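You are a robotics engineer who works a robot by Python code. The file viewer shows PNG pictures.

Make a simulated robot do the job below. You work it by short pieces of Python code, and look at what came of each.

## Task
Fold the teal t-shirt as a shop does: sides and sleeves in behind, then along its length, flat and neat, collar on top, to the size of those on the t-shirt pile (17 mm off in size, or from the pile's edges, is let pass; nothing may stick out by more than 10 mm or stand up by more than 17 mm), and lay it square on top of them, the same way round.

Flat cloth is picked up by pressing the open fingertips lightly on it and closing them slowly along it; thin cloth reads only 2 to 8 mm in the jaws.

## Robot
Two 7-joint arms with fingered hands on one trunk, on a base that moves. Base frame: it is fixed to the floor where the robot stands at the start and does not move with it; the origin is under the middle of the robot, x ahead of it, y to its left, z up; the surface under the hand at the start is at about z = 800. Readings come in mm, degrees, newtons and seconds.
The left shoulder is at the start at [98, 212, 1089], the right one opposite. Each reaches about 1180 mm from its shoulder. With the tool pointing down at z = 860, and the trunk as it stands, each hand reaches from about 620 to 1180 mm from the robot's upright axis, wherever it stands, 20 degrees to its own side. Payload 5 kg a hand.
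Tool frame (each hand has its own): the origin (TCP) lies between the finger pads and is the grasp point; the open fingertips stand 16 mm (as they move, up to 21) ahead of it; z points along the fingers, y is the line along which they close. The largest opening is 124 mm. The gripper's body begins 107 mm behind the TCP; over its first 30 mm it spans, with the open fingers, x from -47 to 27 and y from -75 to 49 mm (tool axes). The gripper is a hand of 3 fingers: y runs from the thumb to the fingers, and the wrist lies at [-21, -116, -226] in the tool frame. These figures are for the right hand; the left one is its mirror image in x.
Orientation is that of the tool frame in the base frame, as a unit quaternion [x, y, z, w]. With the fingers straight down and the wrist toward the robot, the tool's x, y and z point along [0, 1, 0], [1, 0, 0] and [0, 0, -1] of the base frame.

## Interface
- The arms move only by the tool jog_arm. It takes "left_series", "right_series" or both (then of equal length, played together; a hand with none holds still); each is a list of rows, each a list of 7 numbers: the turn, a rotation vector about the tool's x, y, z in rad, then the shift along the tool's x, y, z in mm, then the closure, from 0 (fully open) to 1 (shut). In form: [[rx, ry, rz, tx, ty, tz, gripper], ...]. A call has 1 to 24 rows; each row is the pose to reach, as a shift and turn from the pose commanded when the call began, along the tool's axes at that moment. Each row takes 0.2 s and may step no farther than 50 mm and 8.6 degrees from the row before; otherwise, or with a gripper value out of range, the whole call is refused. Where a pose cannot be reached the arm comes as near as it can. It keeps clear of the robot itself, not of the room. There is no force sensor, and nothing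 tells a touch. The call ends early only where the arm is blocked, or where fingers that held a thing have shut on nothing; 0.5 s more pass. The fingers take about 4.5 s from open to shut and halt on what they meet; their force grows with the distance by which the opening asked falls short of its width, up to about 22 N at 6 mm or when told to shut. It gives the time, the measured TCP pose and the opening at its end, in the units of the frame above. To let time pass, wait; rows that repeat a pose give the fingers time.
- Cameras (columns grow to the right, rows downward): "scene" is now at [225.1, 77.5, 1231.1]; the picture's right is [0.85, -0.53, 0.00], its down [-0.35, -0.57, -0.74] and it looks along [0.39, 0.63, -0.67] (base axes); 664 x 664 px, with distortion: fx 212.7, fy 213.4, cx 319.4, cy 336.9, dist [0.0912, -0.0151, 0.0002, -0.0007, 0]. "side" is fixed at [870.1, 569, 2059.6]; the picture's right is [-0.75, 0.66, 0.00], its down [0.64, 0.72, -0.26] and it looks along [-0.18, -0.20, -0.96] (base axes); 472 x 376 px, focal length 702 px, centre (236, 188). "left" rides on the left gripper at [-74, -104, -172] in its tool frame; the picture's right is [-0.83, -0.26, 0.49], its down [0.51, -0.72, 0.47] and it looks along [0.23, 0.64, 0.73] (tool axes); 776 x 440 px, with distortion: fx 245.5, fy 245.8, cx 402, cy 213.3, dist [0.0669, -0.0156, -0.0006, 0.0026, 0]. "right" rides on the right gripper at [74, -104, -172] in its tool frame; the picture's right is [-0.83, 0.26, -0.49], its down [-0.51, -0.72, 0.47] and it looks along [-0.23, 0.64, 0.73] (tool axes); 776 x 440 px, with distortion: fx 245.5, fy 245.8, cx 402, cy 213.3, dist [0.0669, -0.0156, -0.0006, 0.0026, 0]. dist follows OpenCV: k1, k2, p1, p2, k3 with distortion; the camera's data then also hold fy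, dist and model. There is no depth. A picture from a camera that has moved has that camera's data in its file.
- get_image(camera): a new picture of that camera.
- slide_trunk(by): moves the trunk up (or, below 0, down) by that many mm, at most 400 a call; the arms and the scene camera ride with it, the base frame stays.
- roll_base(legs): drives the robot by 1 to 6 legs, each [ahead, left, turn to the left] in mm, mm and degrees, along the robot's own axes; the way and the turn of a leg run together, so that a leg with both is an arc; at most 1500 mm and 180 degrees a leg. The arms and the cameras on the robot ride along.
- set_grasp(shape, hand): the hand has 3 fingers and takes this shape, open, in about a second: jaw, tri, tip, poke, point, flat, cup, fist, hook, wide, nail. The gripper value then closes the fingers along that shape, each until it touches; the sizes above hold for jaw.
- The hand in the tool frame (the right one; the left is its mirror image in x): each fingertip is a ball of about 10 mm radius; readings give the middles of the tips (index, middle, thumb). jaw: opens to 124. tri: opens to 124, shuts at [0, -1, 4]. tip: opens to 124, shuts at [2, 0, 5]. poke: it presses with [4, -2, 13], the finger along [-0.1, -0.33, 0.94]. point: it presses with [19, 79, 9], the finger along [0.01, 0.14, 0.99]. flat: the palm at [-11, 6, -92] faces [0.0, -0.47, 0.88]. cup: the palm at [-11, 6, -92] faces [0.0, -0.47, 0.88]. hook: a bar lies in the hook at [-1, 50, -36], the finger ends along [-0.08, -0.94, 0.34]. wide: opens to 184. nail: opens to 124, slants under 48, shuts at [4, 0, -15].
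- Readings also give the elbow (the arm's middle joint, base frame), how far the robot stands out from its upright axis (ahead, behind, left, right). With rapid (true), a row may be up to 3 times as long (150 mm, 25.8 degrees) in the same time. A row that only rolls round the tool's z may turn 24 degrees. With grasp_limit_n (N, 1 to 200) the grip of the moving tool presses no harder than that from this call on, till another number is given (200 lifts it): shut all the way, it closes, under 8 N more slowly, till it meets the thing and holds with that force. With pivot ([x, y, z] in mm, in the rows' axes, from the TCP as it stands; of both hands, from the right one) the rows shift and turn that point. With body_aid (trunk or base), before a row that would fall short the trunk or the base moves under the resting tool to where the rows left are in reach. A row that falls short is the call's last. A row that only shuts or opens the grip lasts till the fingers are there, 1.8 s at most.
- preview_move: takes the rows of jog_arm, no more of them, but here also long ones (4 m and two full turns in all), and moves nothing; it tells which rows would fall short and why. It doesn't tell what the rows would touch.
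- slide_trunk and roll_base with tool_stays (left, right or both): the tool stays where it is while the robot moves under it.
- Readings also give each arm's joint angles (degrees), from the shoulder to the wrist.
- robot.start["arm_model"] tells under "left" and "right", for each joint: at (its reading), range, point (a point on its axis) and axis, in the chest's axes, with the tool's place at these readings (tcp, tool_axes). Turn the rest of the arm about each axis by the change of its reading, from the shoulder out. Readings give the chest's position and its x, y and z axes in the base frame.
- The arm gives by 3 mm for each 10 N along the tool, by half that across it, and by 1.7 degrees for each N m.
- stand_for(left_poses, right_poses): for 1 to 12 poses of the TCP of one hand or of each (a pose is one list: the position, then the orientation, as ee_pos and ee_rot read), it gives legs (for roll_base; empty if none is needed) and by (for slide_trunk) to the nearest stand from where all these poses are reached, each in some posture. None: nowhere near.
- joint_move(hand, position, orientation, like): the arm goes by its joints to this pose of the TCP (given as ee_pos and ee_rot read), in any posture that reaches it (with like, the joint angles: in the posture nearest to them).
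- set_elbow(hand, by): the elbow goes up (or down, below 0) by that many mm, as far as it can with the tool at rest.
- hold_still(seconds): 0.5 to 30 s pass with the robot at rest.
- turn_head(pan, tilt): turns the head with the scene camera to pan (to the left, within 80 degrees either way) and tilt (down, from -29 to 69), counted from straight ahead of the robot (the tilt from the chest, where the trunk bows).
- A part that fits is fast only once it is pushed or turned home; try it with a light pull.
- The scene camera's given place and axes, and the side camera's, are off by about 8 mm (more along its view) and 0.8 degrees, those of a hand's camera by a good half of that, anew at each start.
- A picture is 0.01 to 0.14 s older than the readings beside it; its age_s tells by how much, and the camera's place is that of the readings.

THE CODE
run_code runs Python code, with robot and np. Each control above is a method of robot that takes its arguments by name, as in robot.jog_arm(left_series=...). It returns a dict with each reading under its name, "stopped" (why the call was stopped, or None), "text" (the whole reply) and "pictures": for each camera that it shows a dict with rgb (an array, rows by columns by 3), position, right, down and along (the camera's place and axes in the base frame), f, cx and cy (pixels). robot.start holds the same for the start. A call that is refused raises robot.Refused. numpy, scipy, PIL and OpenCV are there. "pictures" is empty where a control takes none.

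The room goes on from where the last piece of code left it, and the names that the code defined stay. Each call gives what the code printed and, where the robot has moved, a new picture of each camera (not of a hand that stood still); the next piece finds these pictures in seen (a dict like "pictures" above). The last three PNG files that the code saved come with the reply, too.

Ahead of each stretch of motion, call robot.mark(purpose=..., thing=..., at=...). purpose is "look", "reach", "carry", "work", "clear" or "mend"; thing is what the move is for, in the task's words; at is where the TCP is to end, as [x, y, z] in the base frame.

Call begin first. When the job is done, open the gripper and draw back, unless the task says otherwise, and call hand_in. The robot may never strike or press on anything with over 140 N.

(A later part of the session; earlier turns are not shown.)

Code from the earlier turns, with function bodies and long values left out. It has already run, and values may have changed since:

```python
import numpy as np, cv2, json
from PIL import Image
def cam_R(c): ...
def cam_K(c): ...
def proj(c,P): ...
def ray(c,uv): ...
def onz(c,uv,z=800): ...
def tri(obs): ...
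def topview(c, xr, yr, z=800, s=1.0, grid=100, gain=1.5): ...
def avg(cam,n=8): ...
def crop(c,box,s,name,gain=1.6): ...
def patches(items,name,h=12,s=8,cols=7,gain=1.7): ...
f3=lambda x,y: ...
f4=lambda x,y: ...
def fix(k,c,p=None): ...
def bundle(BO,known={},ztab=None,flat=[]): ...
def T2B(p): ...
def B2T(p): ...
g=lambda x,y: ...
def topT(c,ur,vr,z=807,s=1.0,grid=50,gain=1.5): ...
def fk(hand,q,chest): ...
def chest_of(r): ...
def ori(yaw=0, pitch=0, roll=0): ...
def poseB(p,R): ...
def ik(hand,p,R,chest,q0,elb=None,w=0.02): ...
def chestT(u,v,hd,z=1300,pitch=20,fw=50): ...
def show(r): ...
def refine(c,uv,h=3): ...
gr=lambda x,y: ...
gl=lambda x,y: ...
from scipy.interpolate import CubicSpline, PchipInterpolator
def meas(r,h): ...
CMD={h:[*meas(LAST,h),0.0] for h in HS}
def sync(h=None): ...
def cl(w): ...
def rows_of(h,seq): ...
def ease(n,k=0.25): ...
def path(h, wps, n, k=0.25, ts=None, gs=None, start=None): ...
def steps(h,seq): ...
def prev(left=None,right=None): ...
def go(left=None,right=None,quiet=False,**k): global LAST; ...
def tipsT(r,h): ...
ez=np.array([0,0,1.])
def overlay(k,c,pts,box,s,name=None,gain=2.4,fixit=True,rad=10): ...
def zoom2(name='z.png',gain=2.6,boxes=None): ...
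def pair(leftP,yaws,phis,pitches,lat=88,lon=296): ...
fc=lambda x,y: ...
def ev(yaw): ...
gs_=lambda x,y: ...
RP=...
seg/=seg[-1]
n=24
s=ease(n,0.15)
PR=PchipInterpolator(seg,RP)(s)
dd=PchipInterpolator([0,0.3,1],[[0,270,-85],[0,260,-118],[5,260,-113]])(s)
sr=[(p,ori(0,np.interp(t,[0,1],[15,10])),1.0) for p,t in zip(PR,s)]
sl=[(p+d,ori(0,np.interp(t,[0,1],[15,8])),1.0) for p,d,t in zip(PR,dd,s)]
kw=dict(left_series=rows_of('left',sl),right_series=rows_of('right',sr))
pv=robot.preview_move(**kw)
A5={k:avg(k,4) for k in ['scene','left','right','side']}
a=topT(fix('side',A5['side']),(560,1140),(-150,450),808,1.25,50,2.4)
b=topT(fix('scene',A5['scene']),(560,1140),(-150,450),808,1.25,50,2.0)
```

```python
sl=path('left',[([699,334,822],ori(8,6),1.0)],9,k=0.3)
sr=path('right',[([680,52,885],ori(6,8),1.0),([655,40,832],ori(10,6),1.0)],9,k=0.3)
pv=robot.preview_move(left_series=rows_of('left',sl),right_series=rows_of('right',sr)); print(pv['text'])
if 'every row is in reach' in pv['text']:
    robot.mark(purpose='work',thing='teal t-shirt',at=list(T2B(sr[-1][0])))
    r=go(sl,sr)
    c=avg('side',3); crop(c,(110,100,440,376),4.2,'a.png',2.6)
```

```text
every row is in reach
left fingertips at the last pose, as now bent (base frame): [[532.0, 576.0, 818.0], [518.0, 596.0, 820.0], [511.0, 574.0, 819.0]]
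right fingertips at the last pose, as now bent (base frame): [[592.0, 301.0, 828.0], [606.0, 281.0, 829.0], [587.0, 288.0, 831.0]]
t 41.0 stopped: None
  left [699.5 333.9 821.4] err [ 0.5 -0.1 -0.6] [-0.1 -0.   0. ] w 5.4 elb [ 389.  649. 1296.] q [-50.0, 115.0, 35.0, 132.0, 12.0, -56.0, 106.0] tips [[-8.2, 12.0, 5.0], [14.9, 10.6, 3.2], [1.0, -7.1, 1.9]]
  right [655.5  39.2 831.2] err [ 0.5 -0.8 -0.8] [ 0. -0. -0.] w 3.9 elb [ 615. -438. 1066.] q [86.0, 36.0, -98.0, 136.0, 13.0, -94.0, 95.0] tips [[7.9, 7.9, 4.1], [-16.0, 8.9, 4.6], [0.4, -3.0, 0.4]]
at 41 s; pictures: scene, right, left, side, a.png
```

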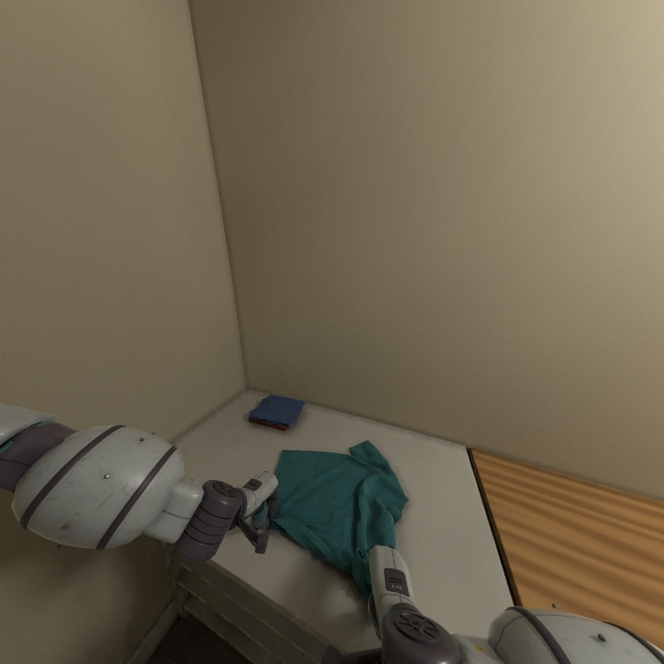

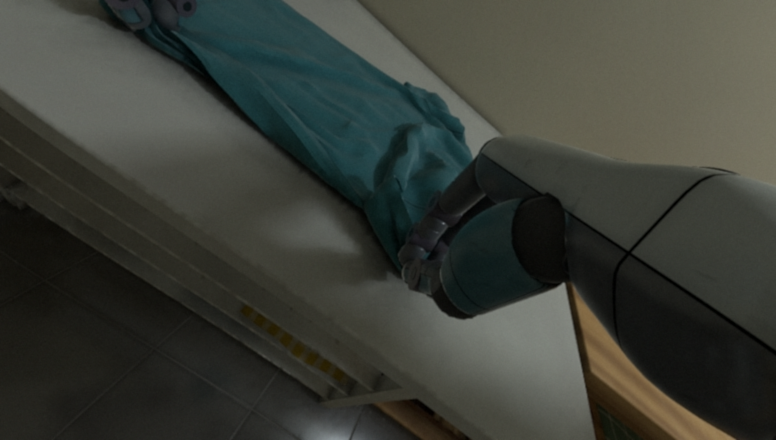

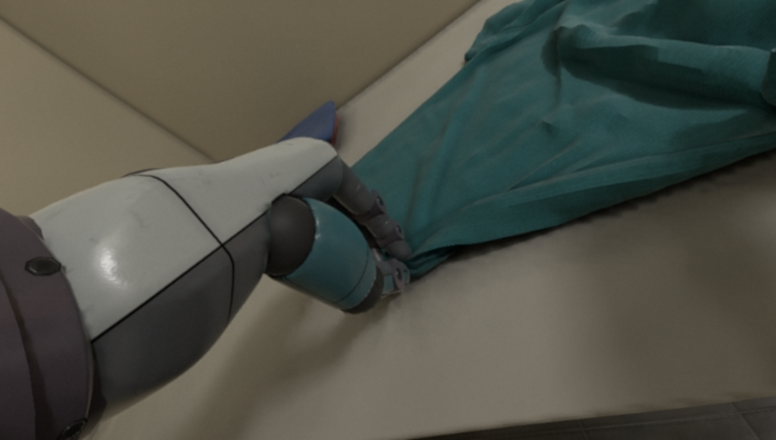

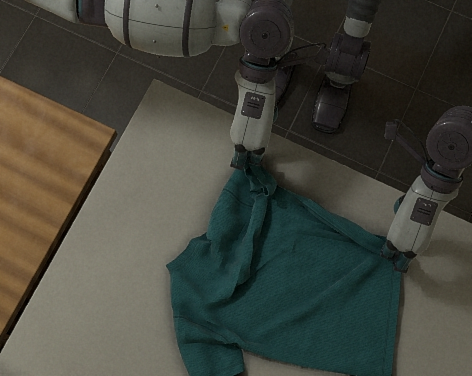

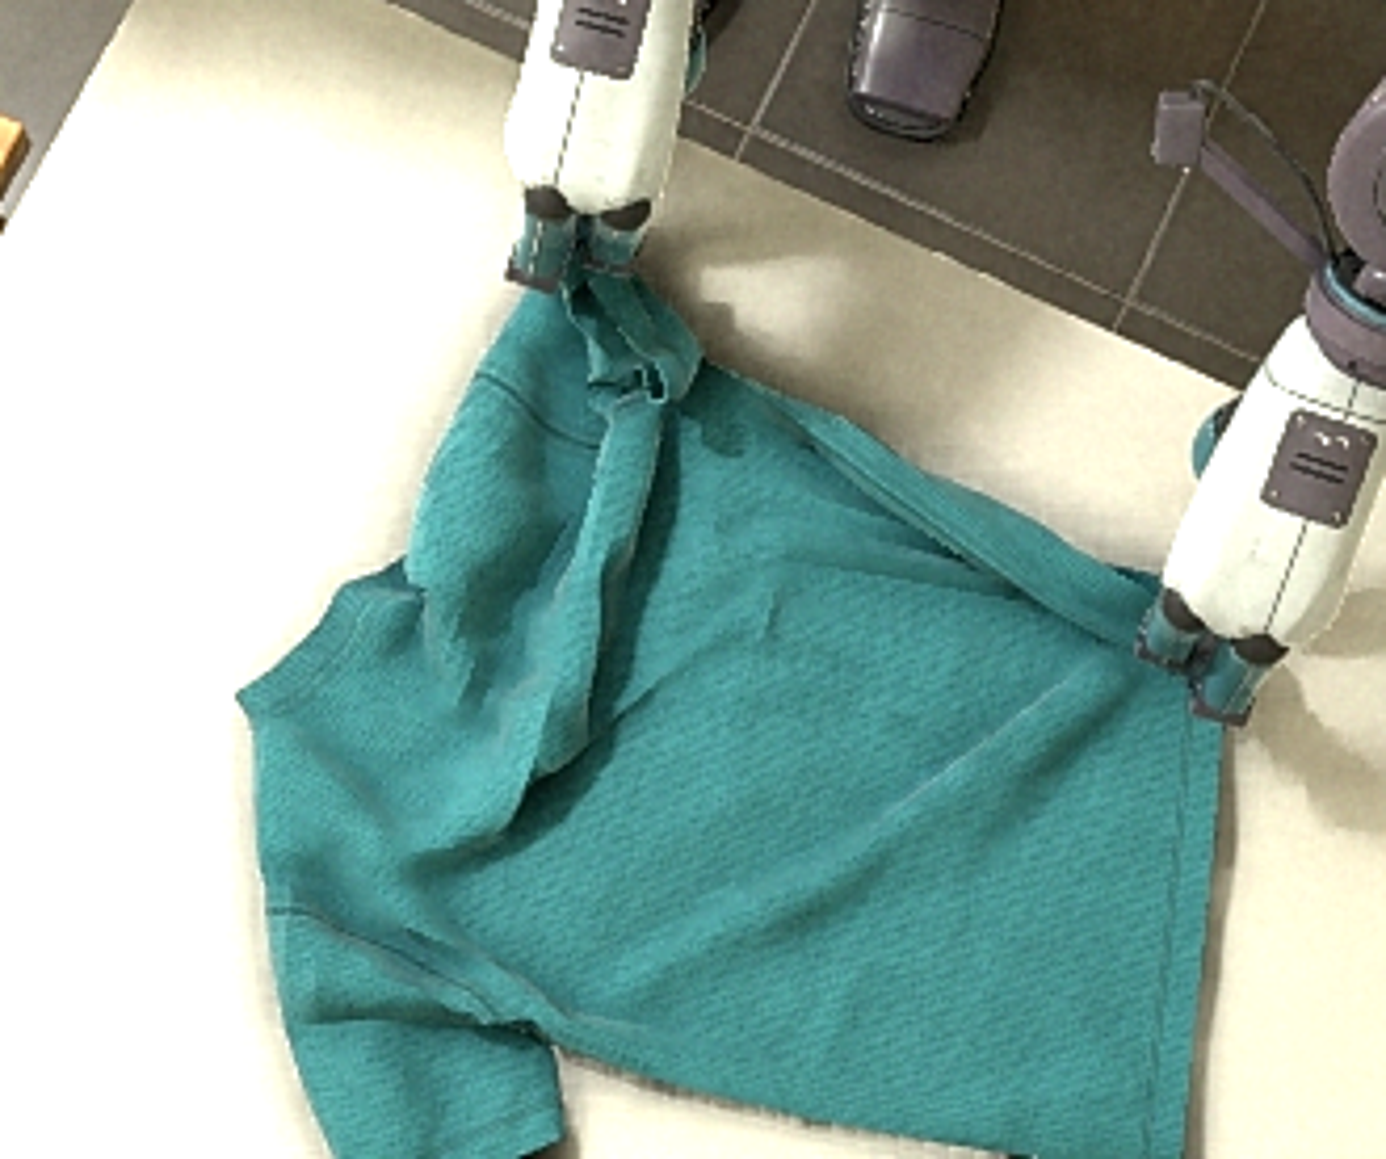

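```python
robot.mark(purpose='clear',thing='teal t-shirt',at=list(T2B([740,-70,900])))
Rr=CMD['right'][1]
s1=path('right',[([648,38,836],Rr,cl(36))],6,k=0)
s2=path('right',[([650,25,885],ori(12,6),cl(40)),([740,-70,905],ori(20,0),cl(40))],8,k=0.3,start=s1[-1])
r=go(right=s1+s2)
c=avg('side',3); crop(c,(110,100,440,376),4.2,'a.png',2.6)
```

```text
t 44.2 stopped: None
  right [741.4 -70.8 904.4] err [ 1.4 -0.8 -0.6] [0.2 0.1 0.2] w 38.4 elb [ 557. -565. 1174.] q [98.0, 56.0, -91.0, 134.0, 37.0, -71.0, 71.0] tips [[9.2, 29.4, 5.4], [-16.4, 30.2, 4.9], [-0.3, -30.1, 4.0]]
at 44 s; pictures: scene, right, side, a.png
```

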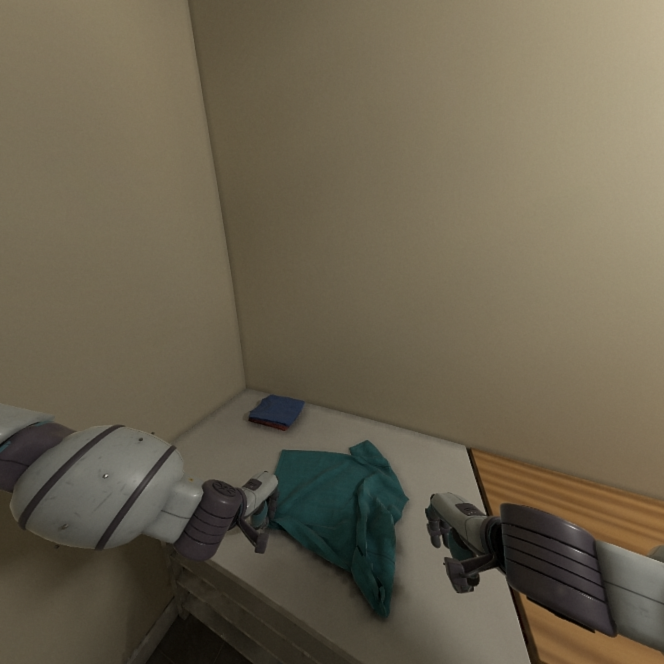

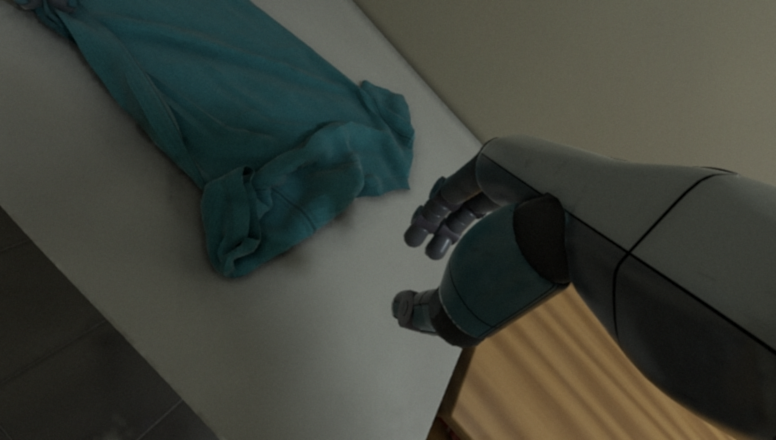

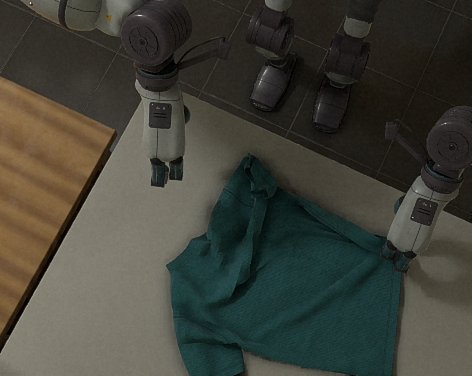

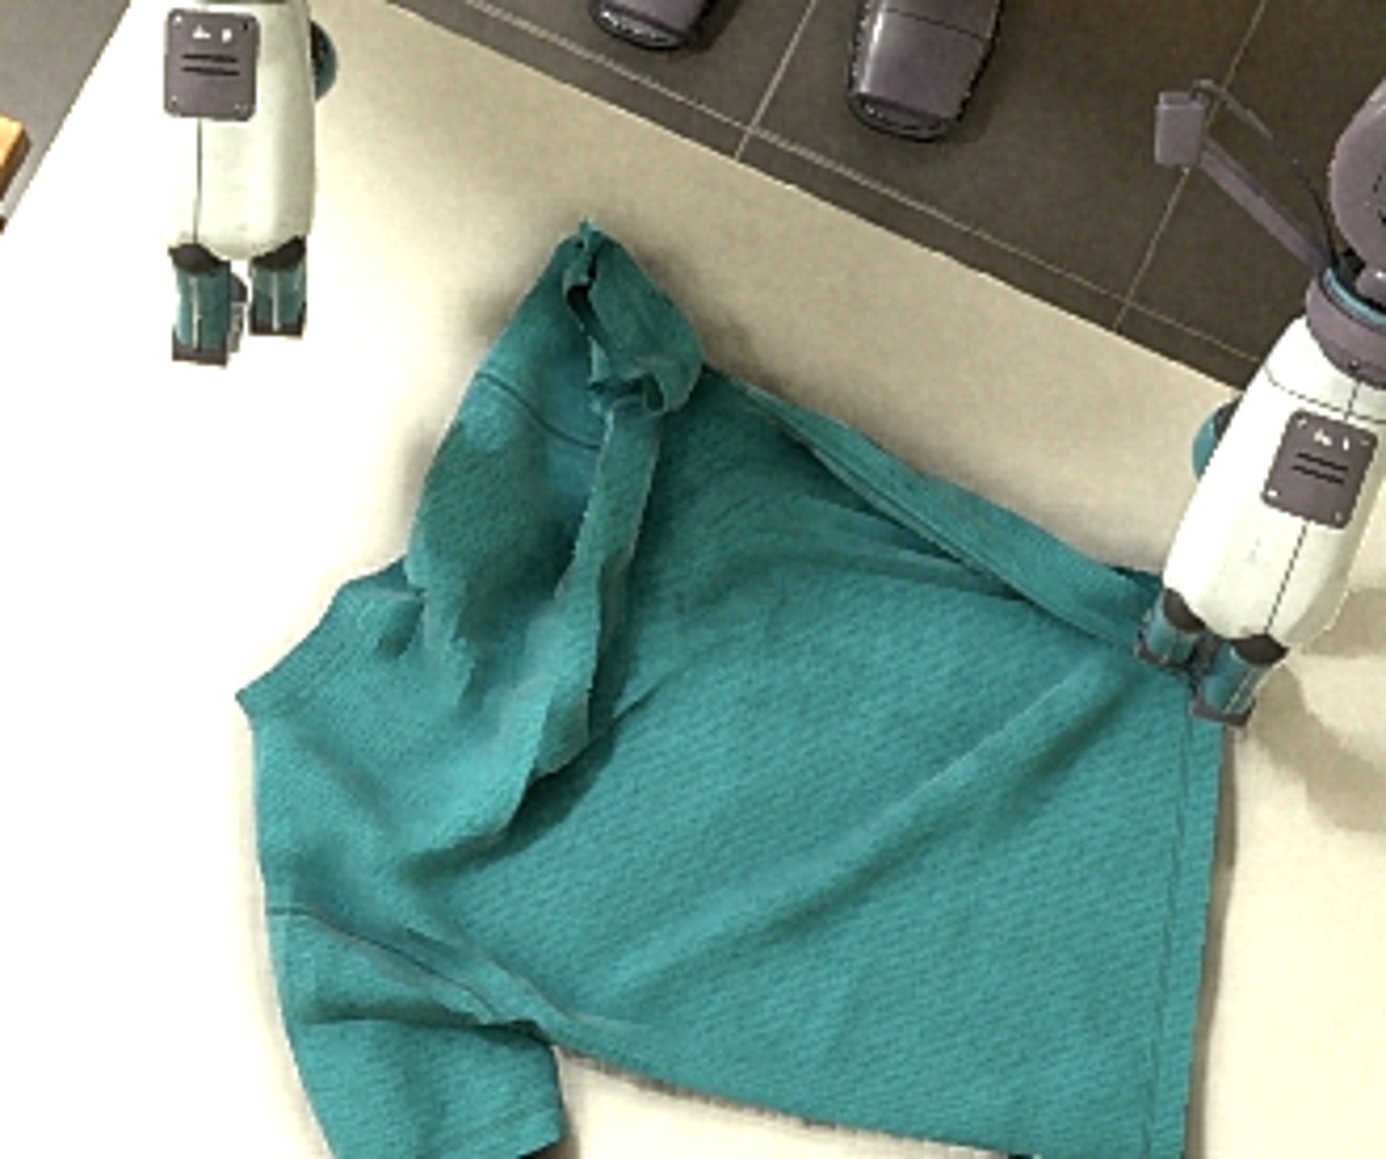

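```python
A6={k:avg(k,5) for k in ['scene','left','right','side']}
crop(A6['right'],(170,60,440,300),5,'b.png',3.2)
crop(A6['scene'],(310,430,430,630),6,'c.png',2.6)
a=topT(fix('side',A6['side']),(600,1000),(-100,220),815,2.3,50,2.6)
b=topT(fix('right',A6['right']),(600,1000),(-100,220),815,2.3,50,3.2)
Image.fromarray(np.hstack([a,b])).save('t.png')
```

```text
at 44 s; pictures: b.png, c.png, t.png
```

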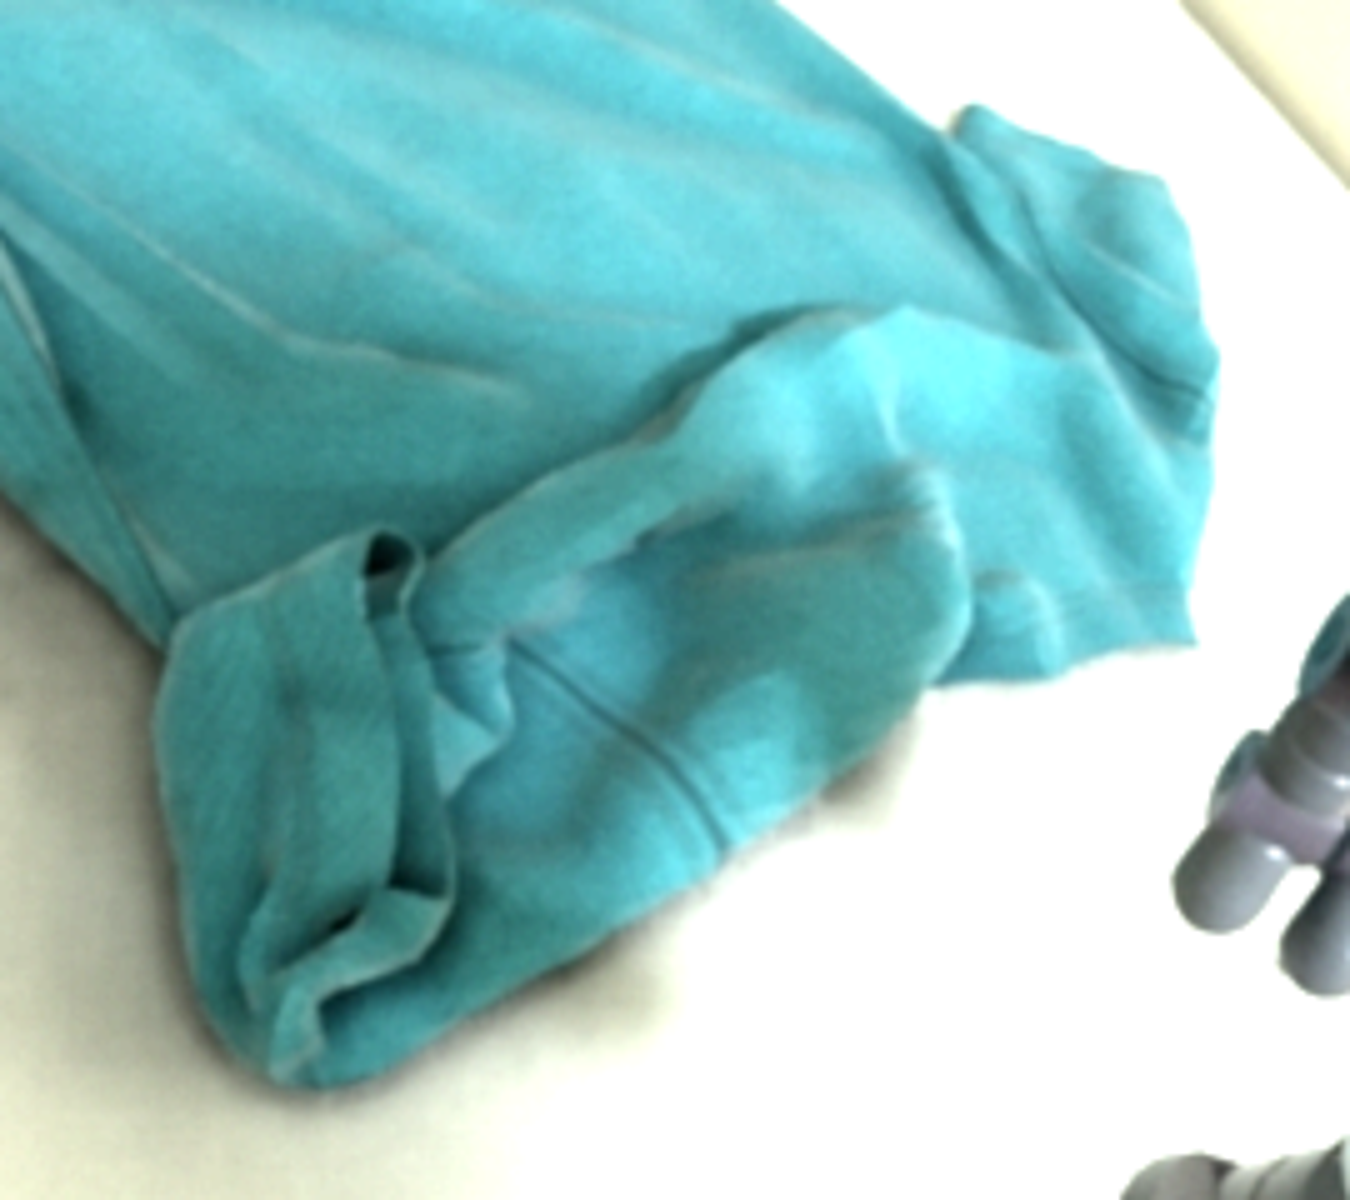

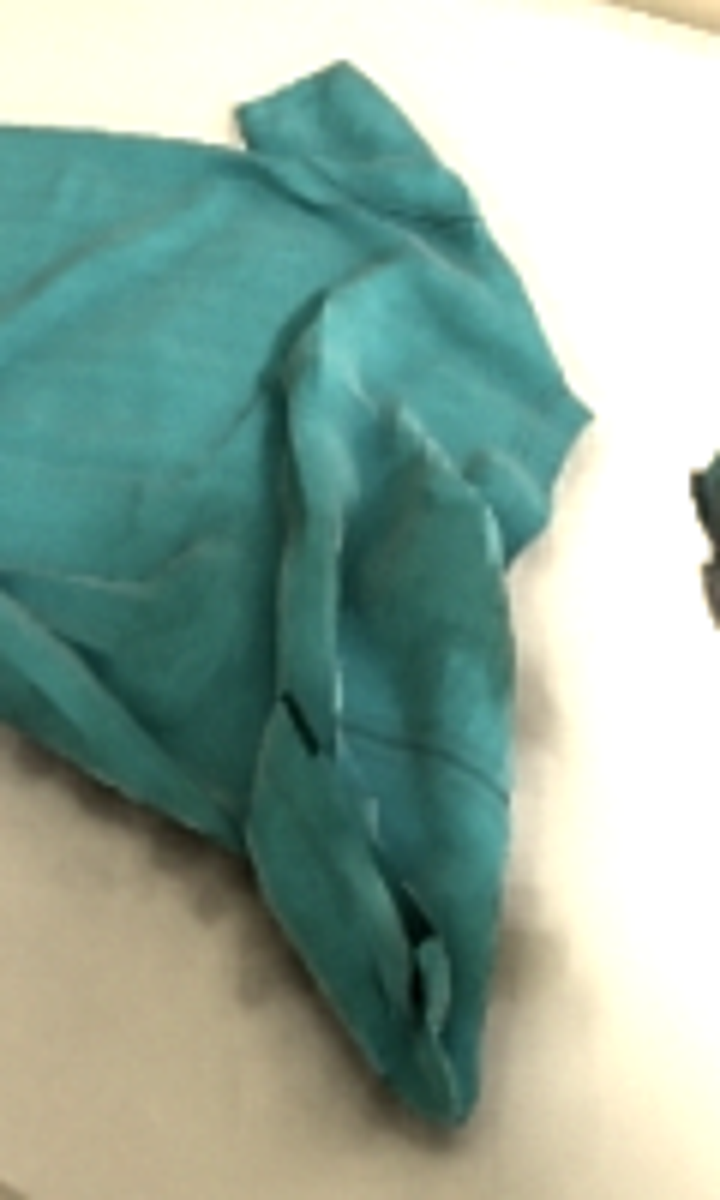

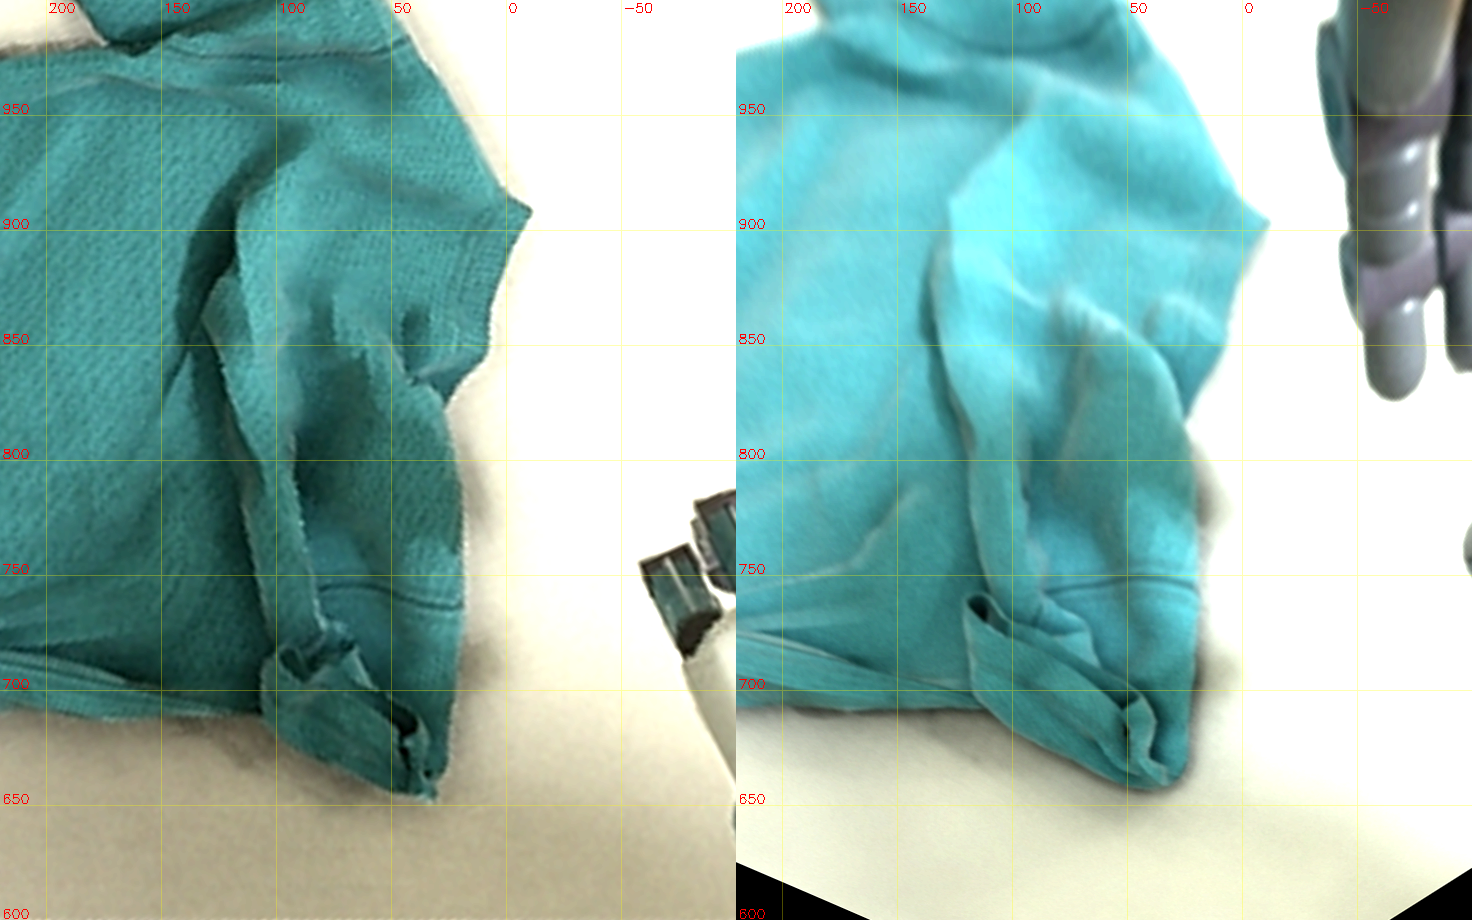

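```python
Rn=ori(65,0); pN=np.array([850,16,0.])
sr=path('right',[([820,-10,870],ori(52),cl(10)),(pN+ez*838,Rn,cl(6)),(pN+ez*816.5,Rn,cl(6))],12,k=0.3,ts=[0,0.55,0.82,1],gs=cl(6))
pv=robot.preview_move(right_series=rows_of('right',sr)); print(pv['text'],steps('right',sr))
if 'every row is in reach' in pv['text']:
    robot.mark(purpose='mend',thing='teal t-shirt',at=list(T2B(sr[-1][0])))
    r=go(right=sr)
    c=avg('right',3); crop(c,(200,100,520,380),4,'a.png',3.0)
```

```text
every row is in reach
right fingertips at the last pose, as now bent (base frame): [[771.0, 372.0, 811.0], [796.0, 371.0, 811.0], [778.0, 313.0, 812.0]] (np.float64(23.7), np.float64(6.2))
t 47.1 stopped: None
  right [851.2  16.4 819.1] err [1.2 0.4 2.6] [ 0.1 -0.3  0.2] w 5.7 elb [ 631. -477. 1170.] q [101.0, 42.0, -99.0, 103.0, 73.0, -38.0, 4.0] tips [[8.3, 11.4, 5.0], [-15.2, 12.2, 5.3], [-1.0, -13.9, 3.8]]
at 47 s; pictures: scene, right, side, a.png
```

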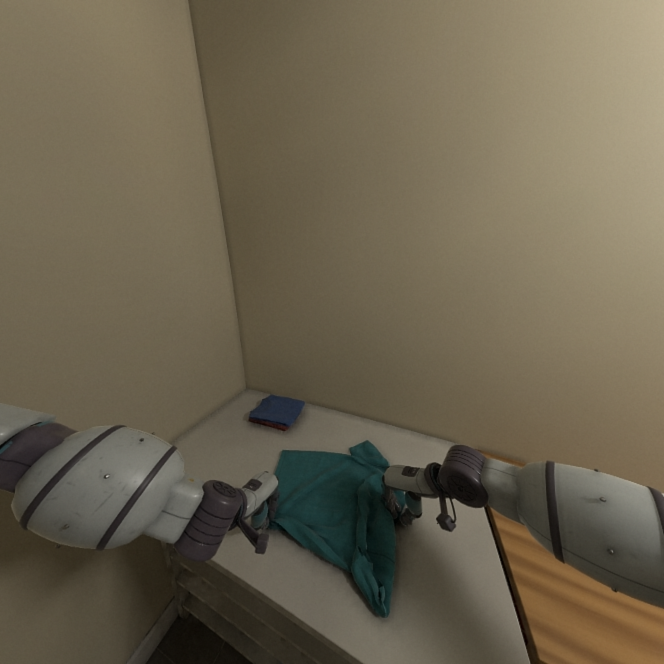

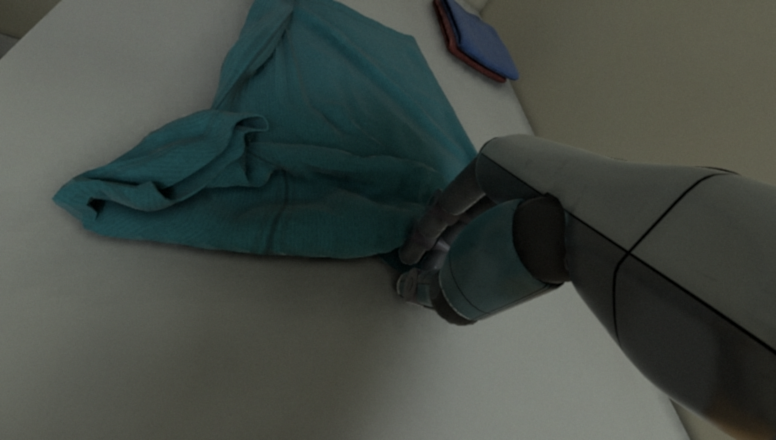

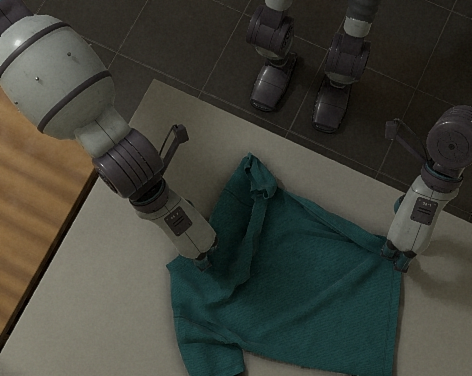

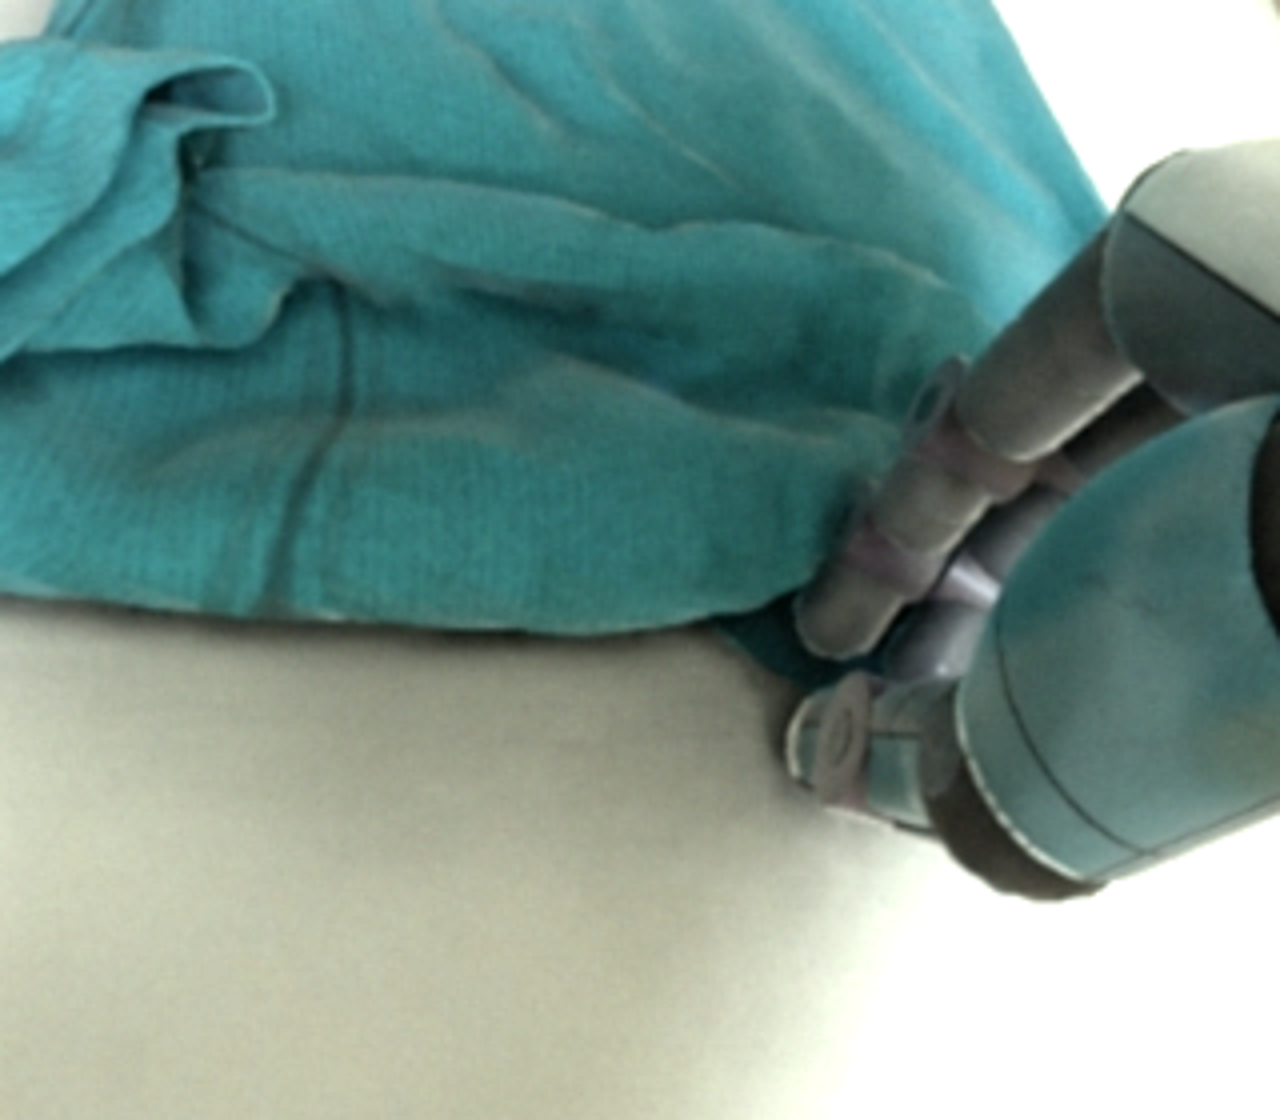

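```python
robot.mark(purpose='work',thing='teal t-shirt',at=list(T2B([846,-43,817])))
r=go(right=path('right',[([846,-43,817],Rn,cl(6))],8,k=0.3))
c=avg('right',3); crop(c,(60,20,520,380),3,'b.png',3.0)
c=avg('side',3); crop(c,(110,100,440,376),4.2,'a.png',2.6)
```

```text
t 49.2 stopped: None
  right [846.6 -42.4 819.1] err [0.6 0.6 2.1] [ 0.2 -0.2  0.1] w 5.7 elb [ 602. -520. 1180.] q [102.0, 49.0, -100.0, 105.0, 77.0, -36.0, -2.0] tips [[8.5, 12.9, 5.2], [-15.2, 12.2, 5.3], [0.5, -13.6, 3.2]]
at 49 s; pictures: scene, right, side, b.png, a.png
```

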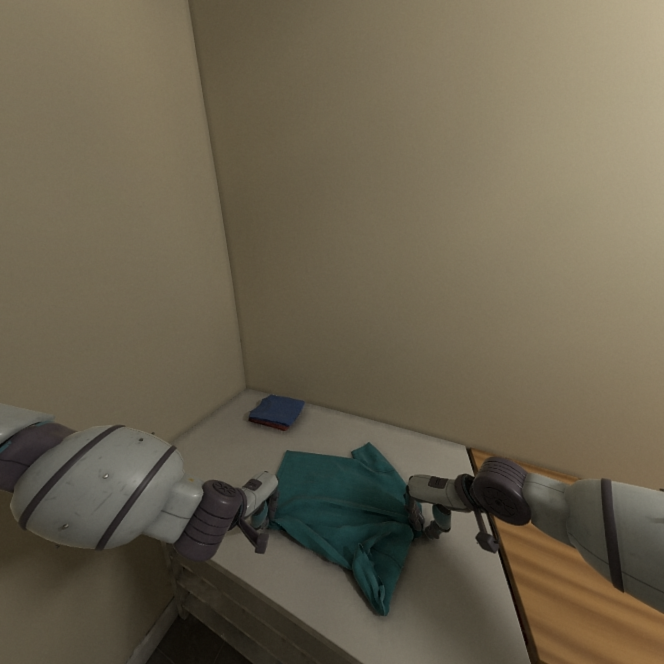

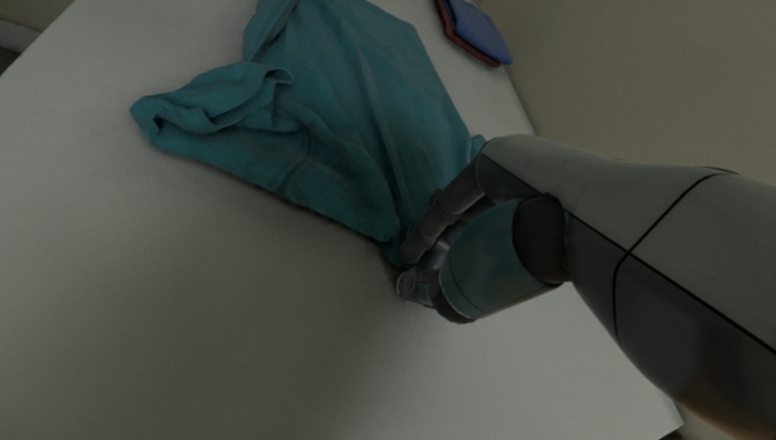

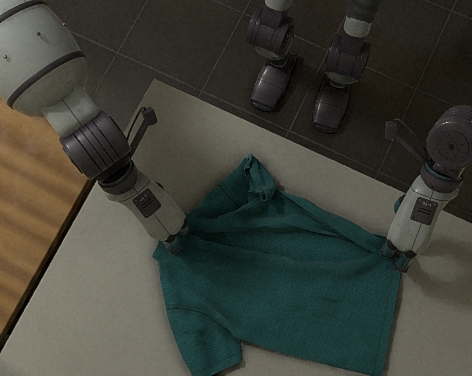

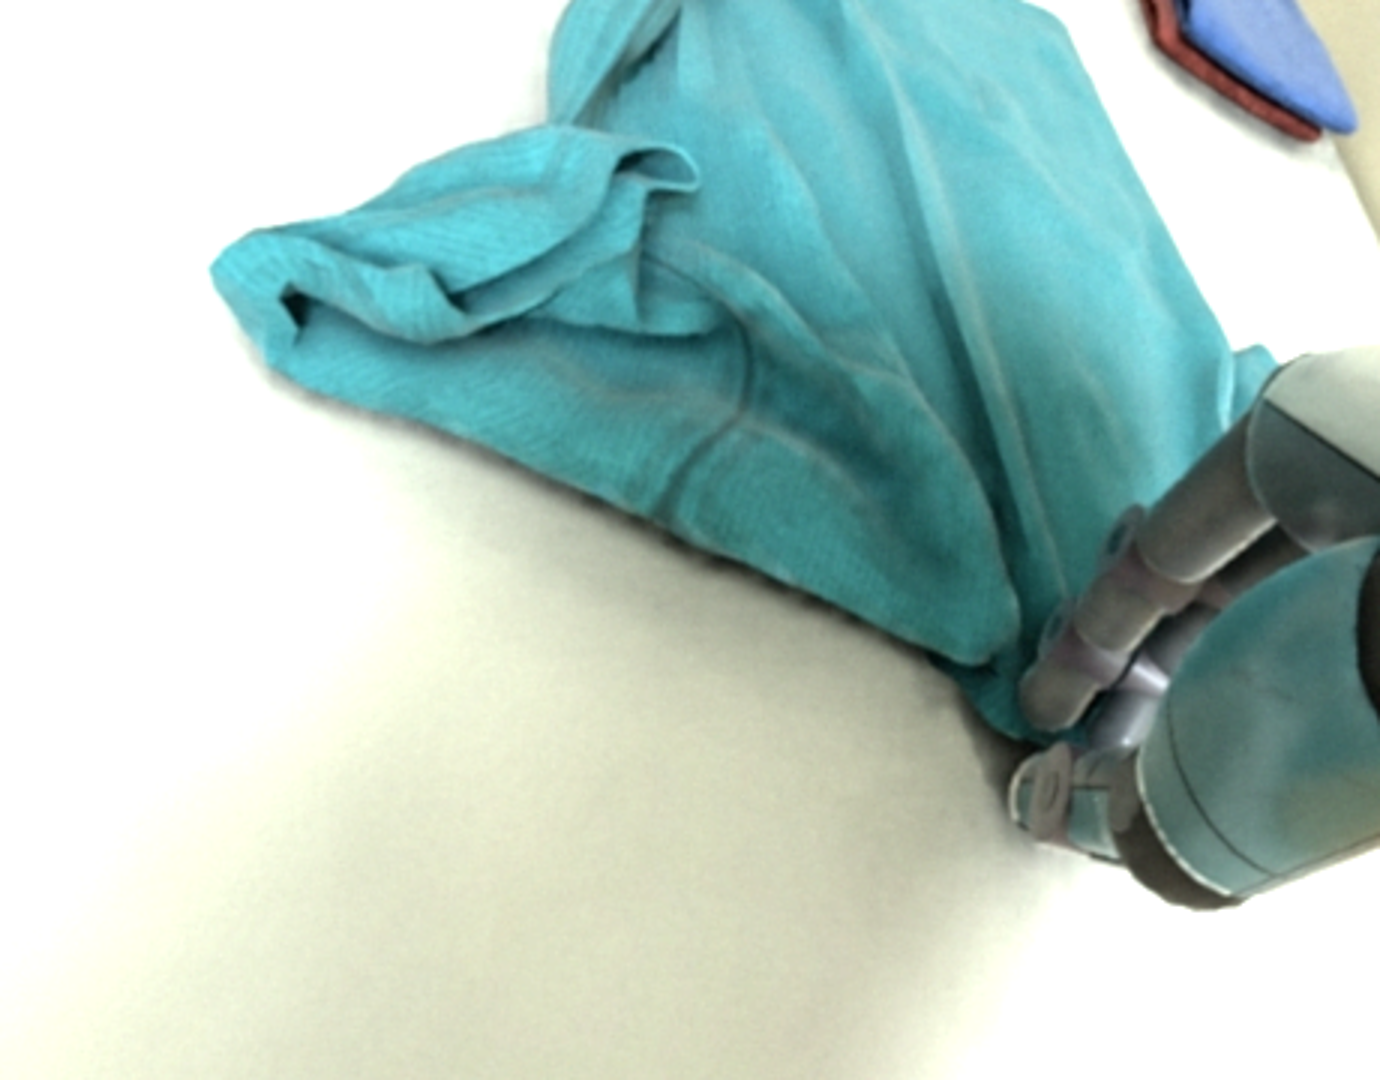

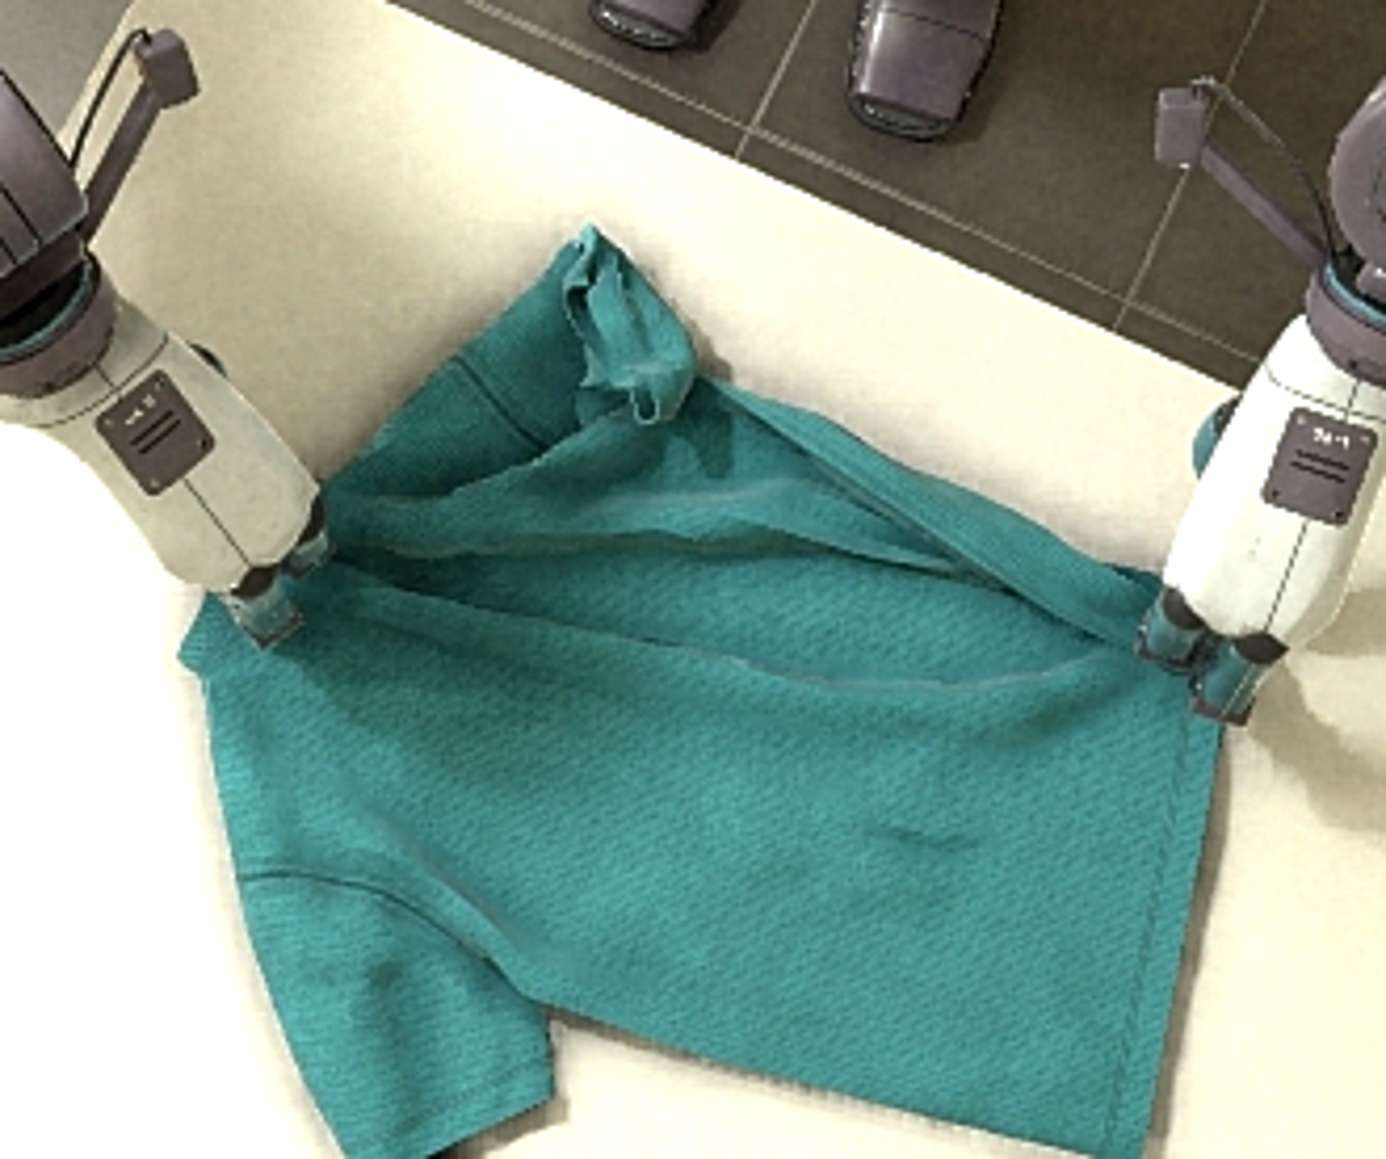

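```python
sr=path('right',[([843,-47,845],ori(65,4),cl(6)),([790,-70,842],ori(72,24),cl(6))],7,k=0.3)
pv=robot.preview_move(right_series=rows_of('right',sr)); print(pv['text'],steps('right',sr))
if 'every row is in reach' in pv['text']:
    robot.mark(purpose='mend',thing='teal t-shirt',at=list(T2B(sr[-1][0])))
    r=go(right=sr)
    A7={k:avg(k,5) for k in ['scene','left','right','side']}
    crop(A7['right'],(150,60,500,330),4,'b.png',3.0)
    Image.fromarray(topT(fix('side',A7['side']),(600,1100),(-130,430),810,2.4,50,2.6)).save('t.png')
```

```text
every row is in reach
right fingertips at the last pose, as now bent (base frame): [[748.0, 253.0, 842.0], [772.0, 255.0, 842.0], [758.0, 230.0, 833.0]] (np.float64(16.3), np.float64(4.9))
t 51.1 stopped: None
  right [791.1 -70.1 842.1] err [ 1.1 -0.1  0.1] [-0.2  0.  -0. ] w 8.1 elb [ 498. -601. 1140.] q [85.0, 62.0, -87.0, 112.0, 111.0, -18.0, -49.0] tips [[8.1, 12.6, 5.4], [-15.2, 12.2, 5.3], [0.2, -13.9, 2.9]]
at 51 s; pictures: scene, right, side, b.png, t.png
```

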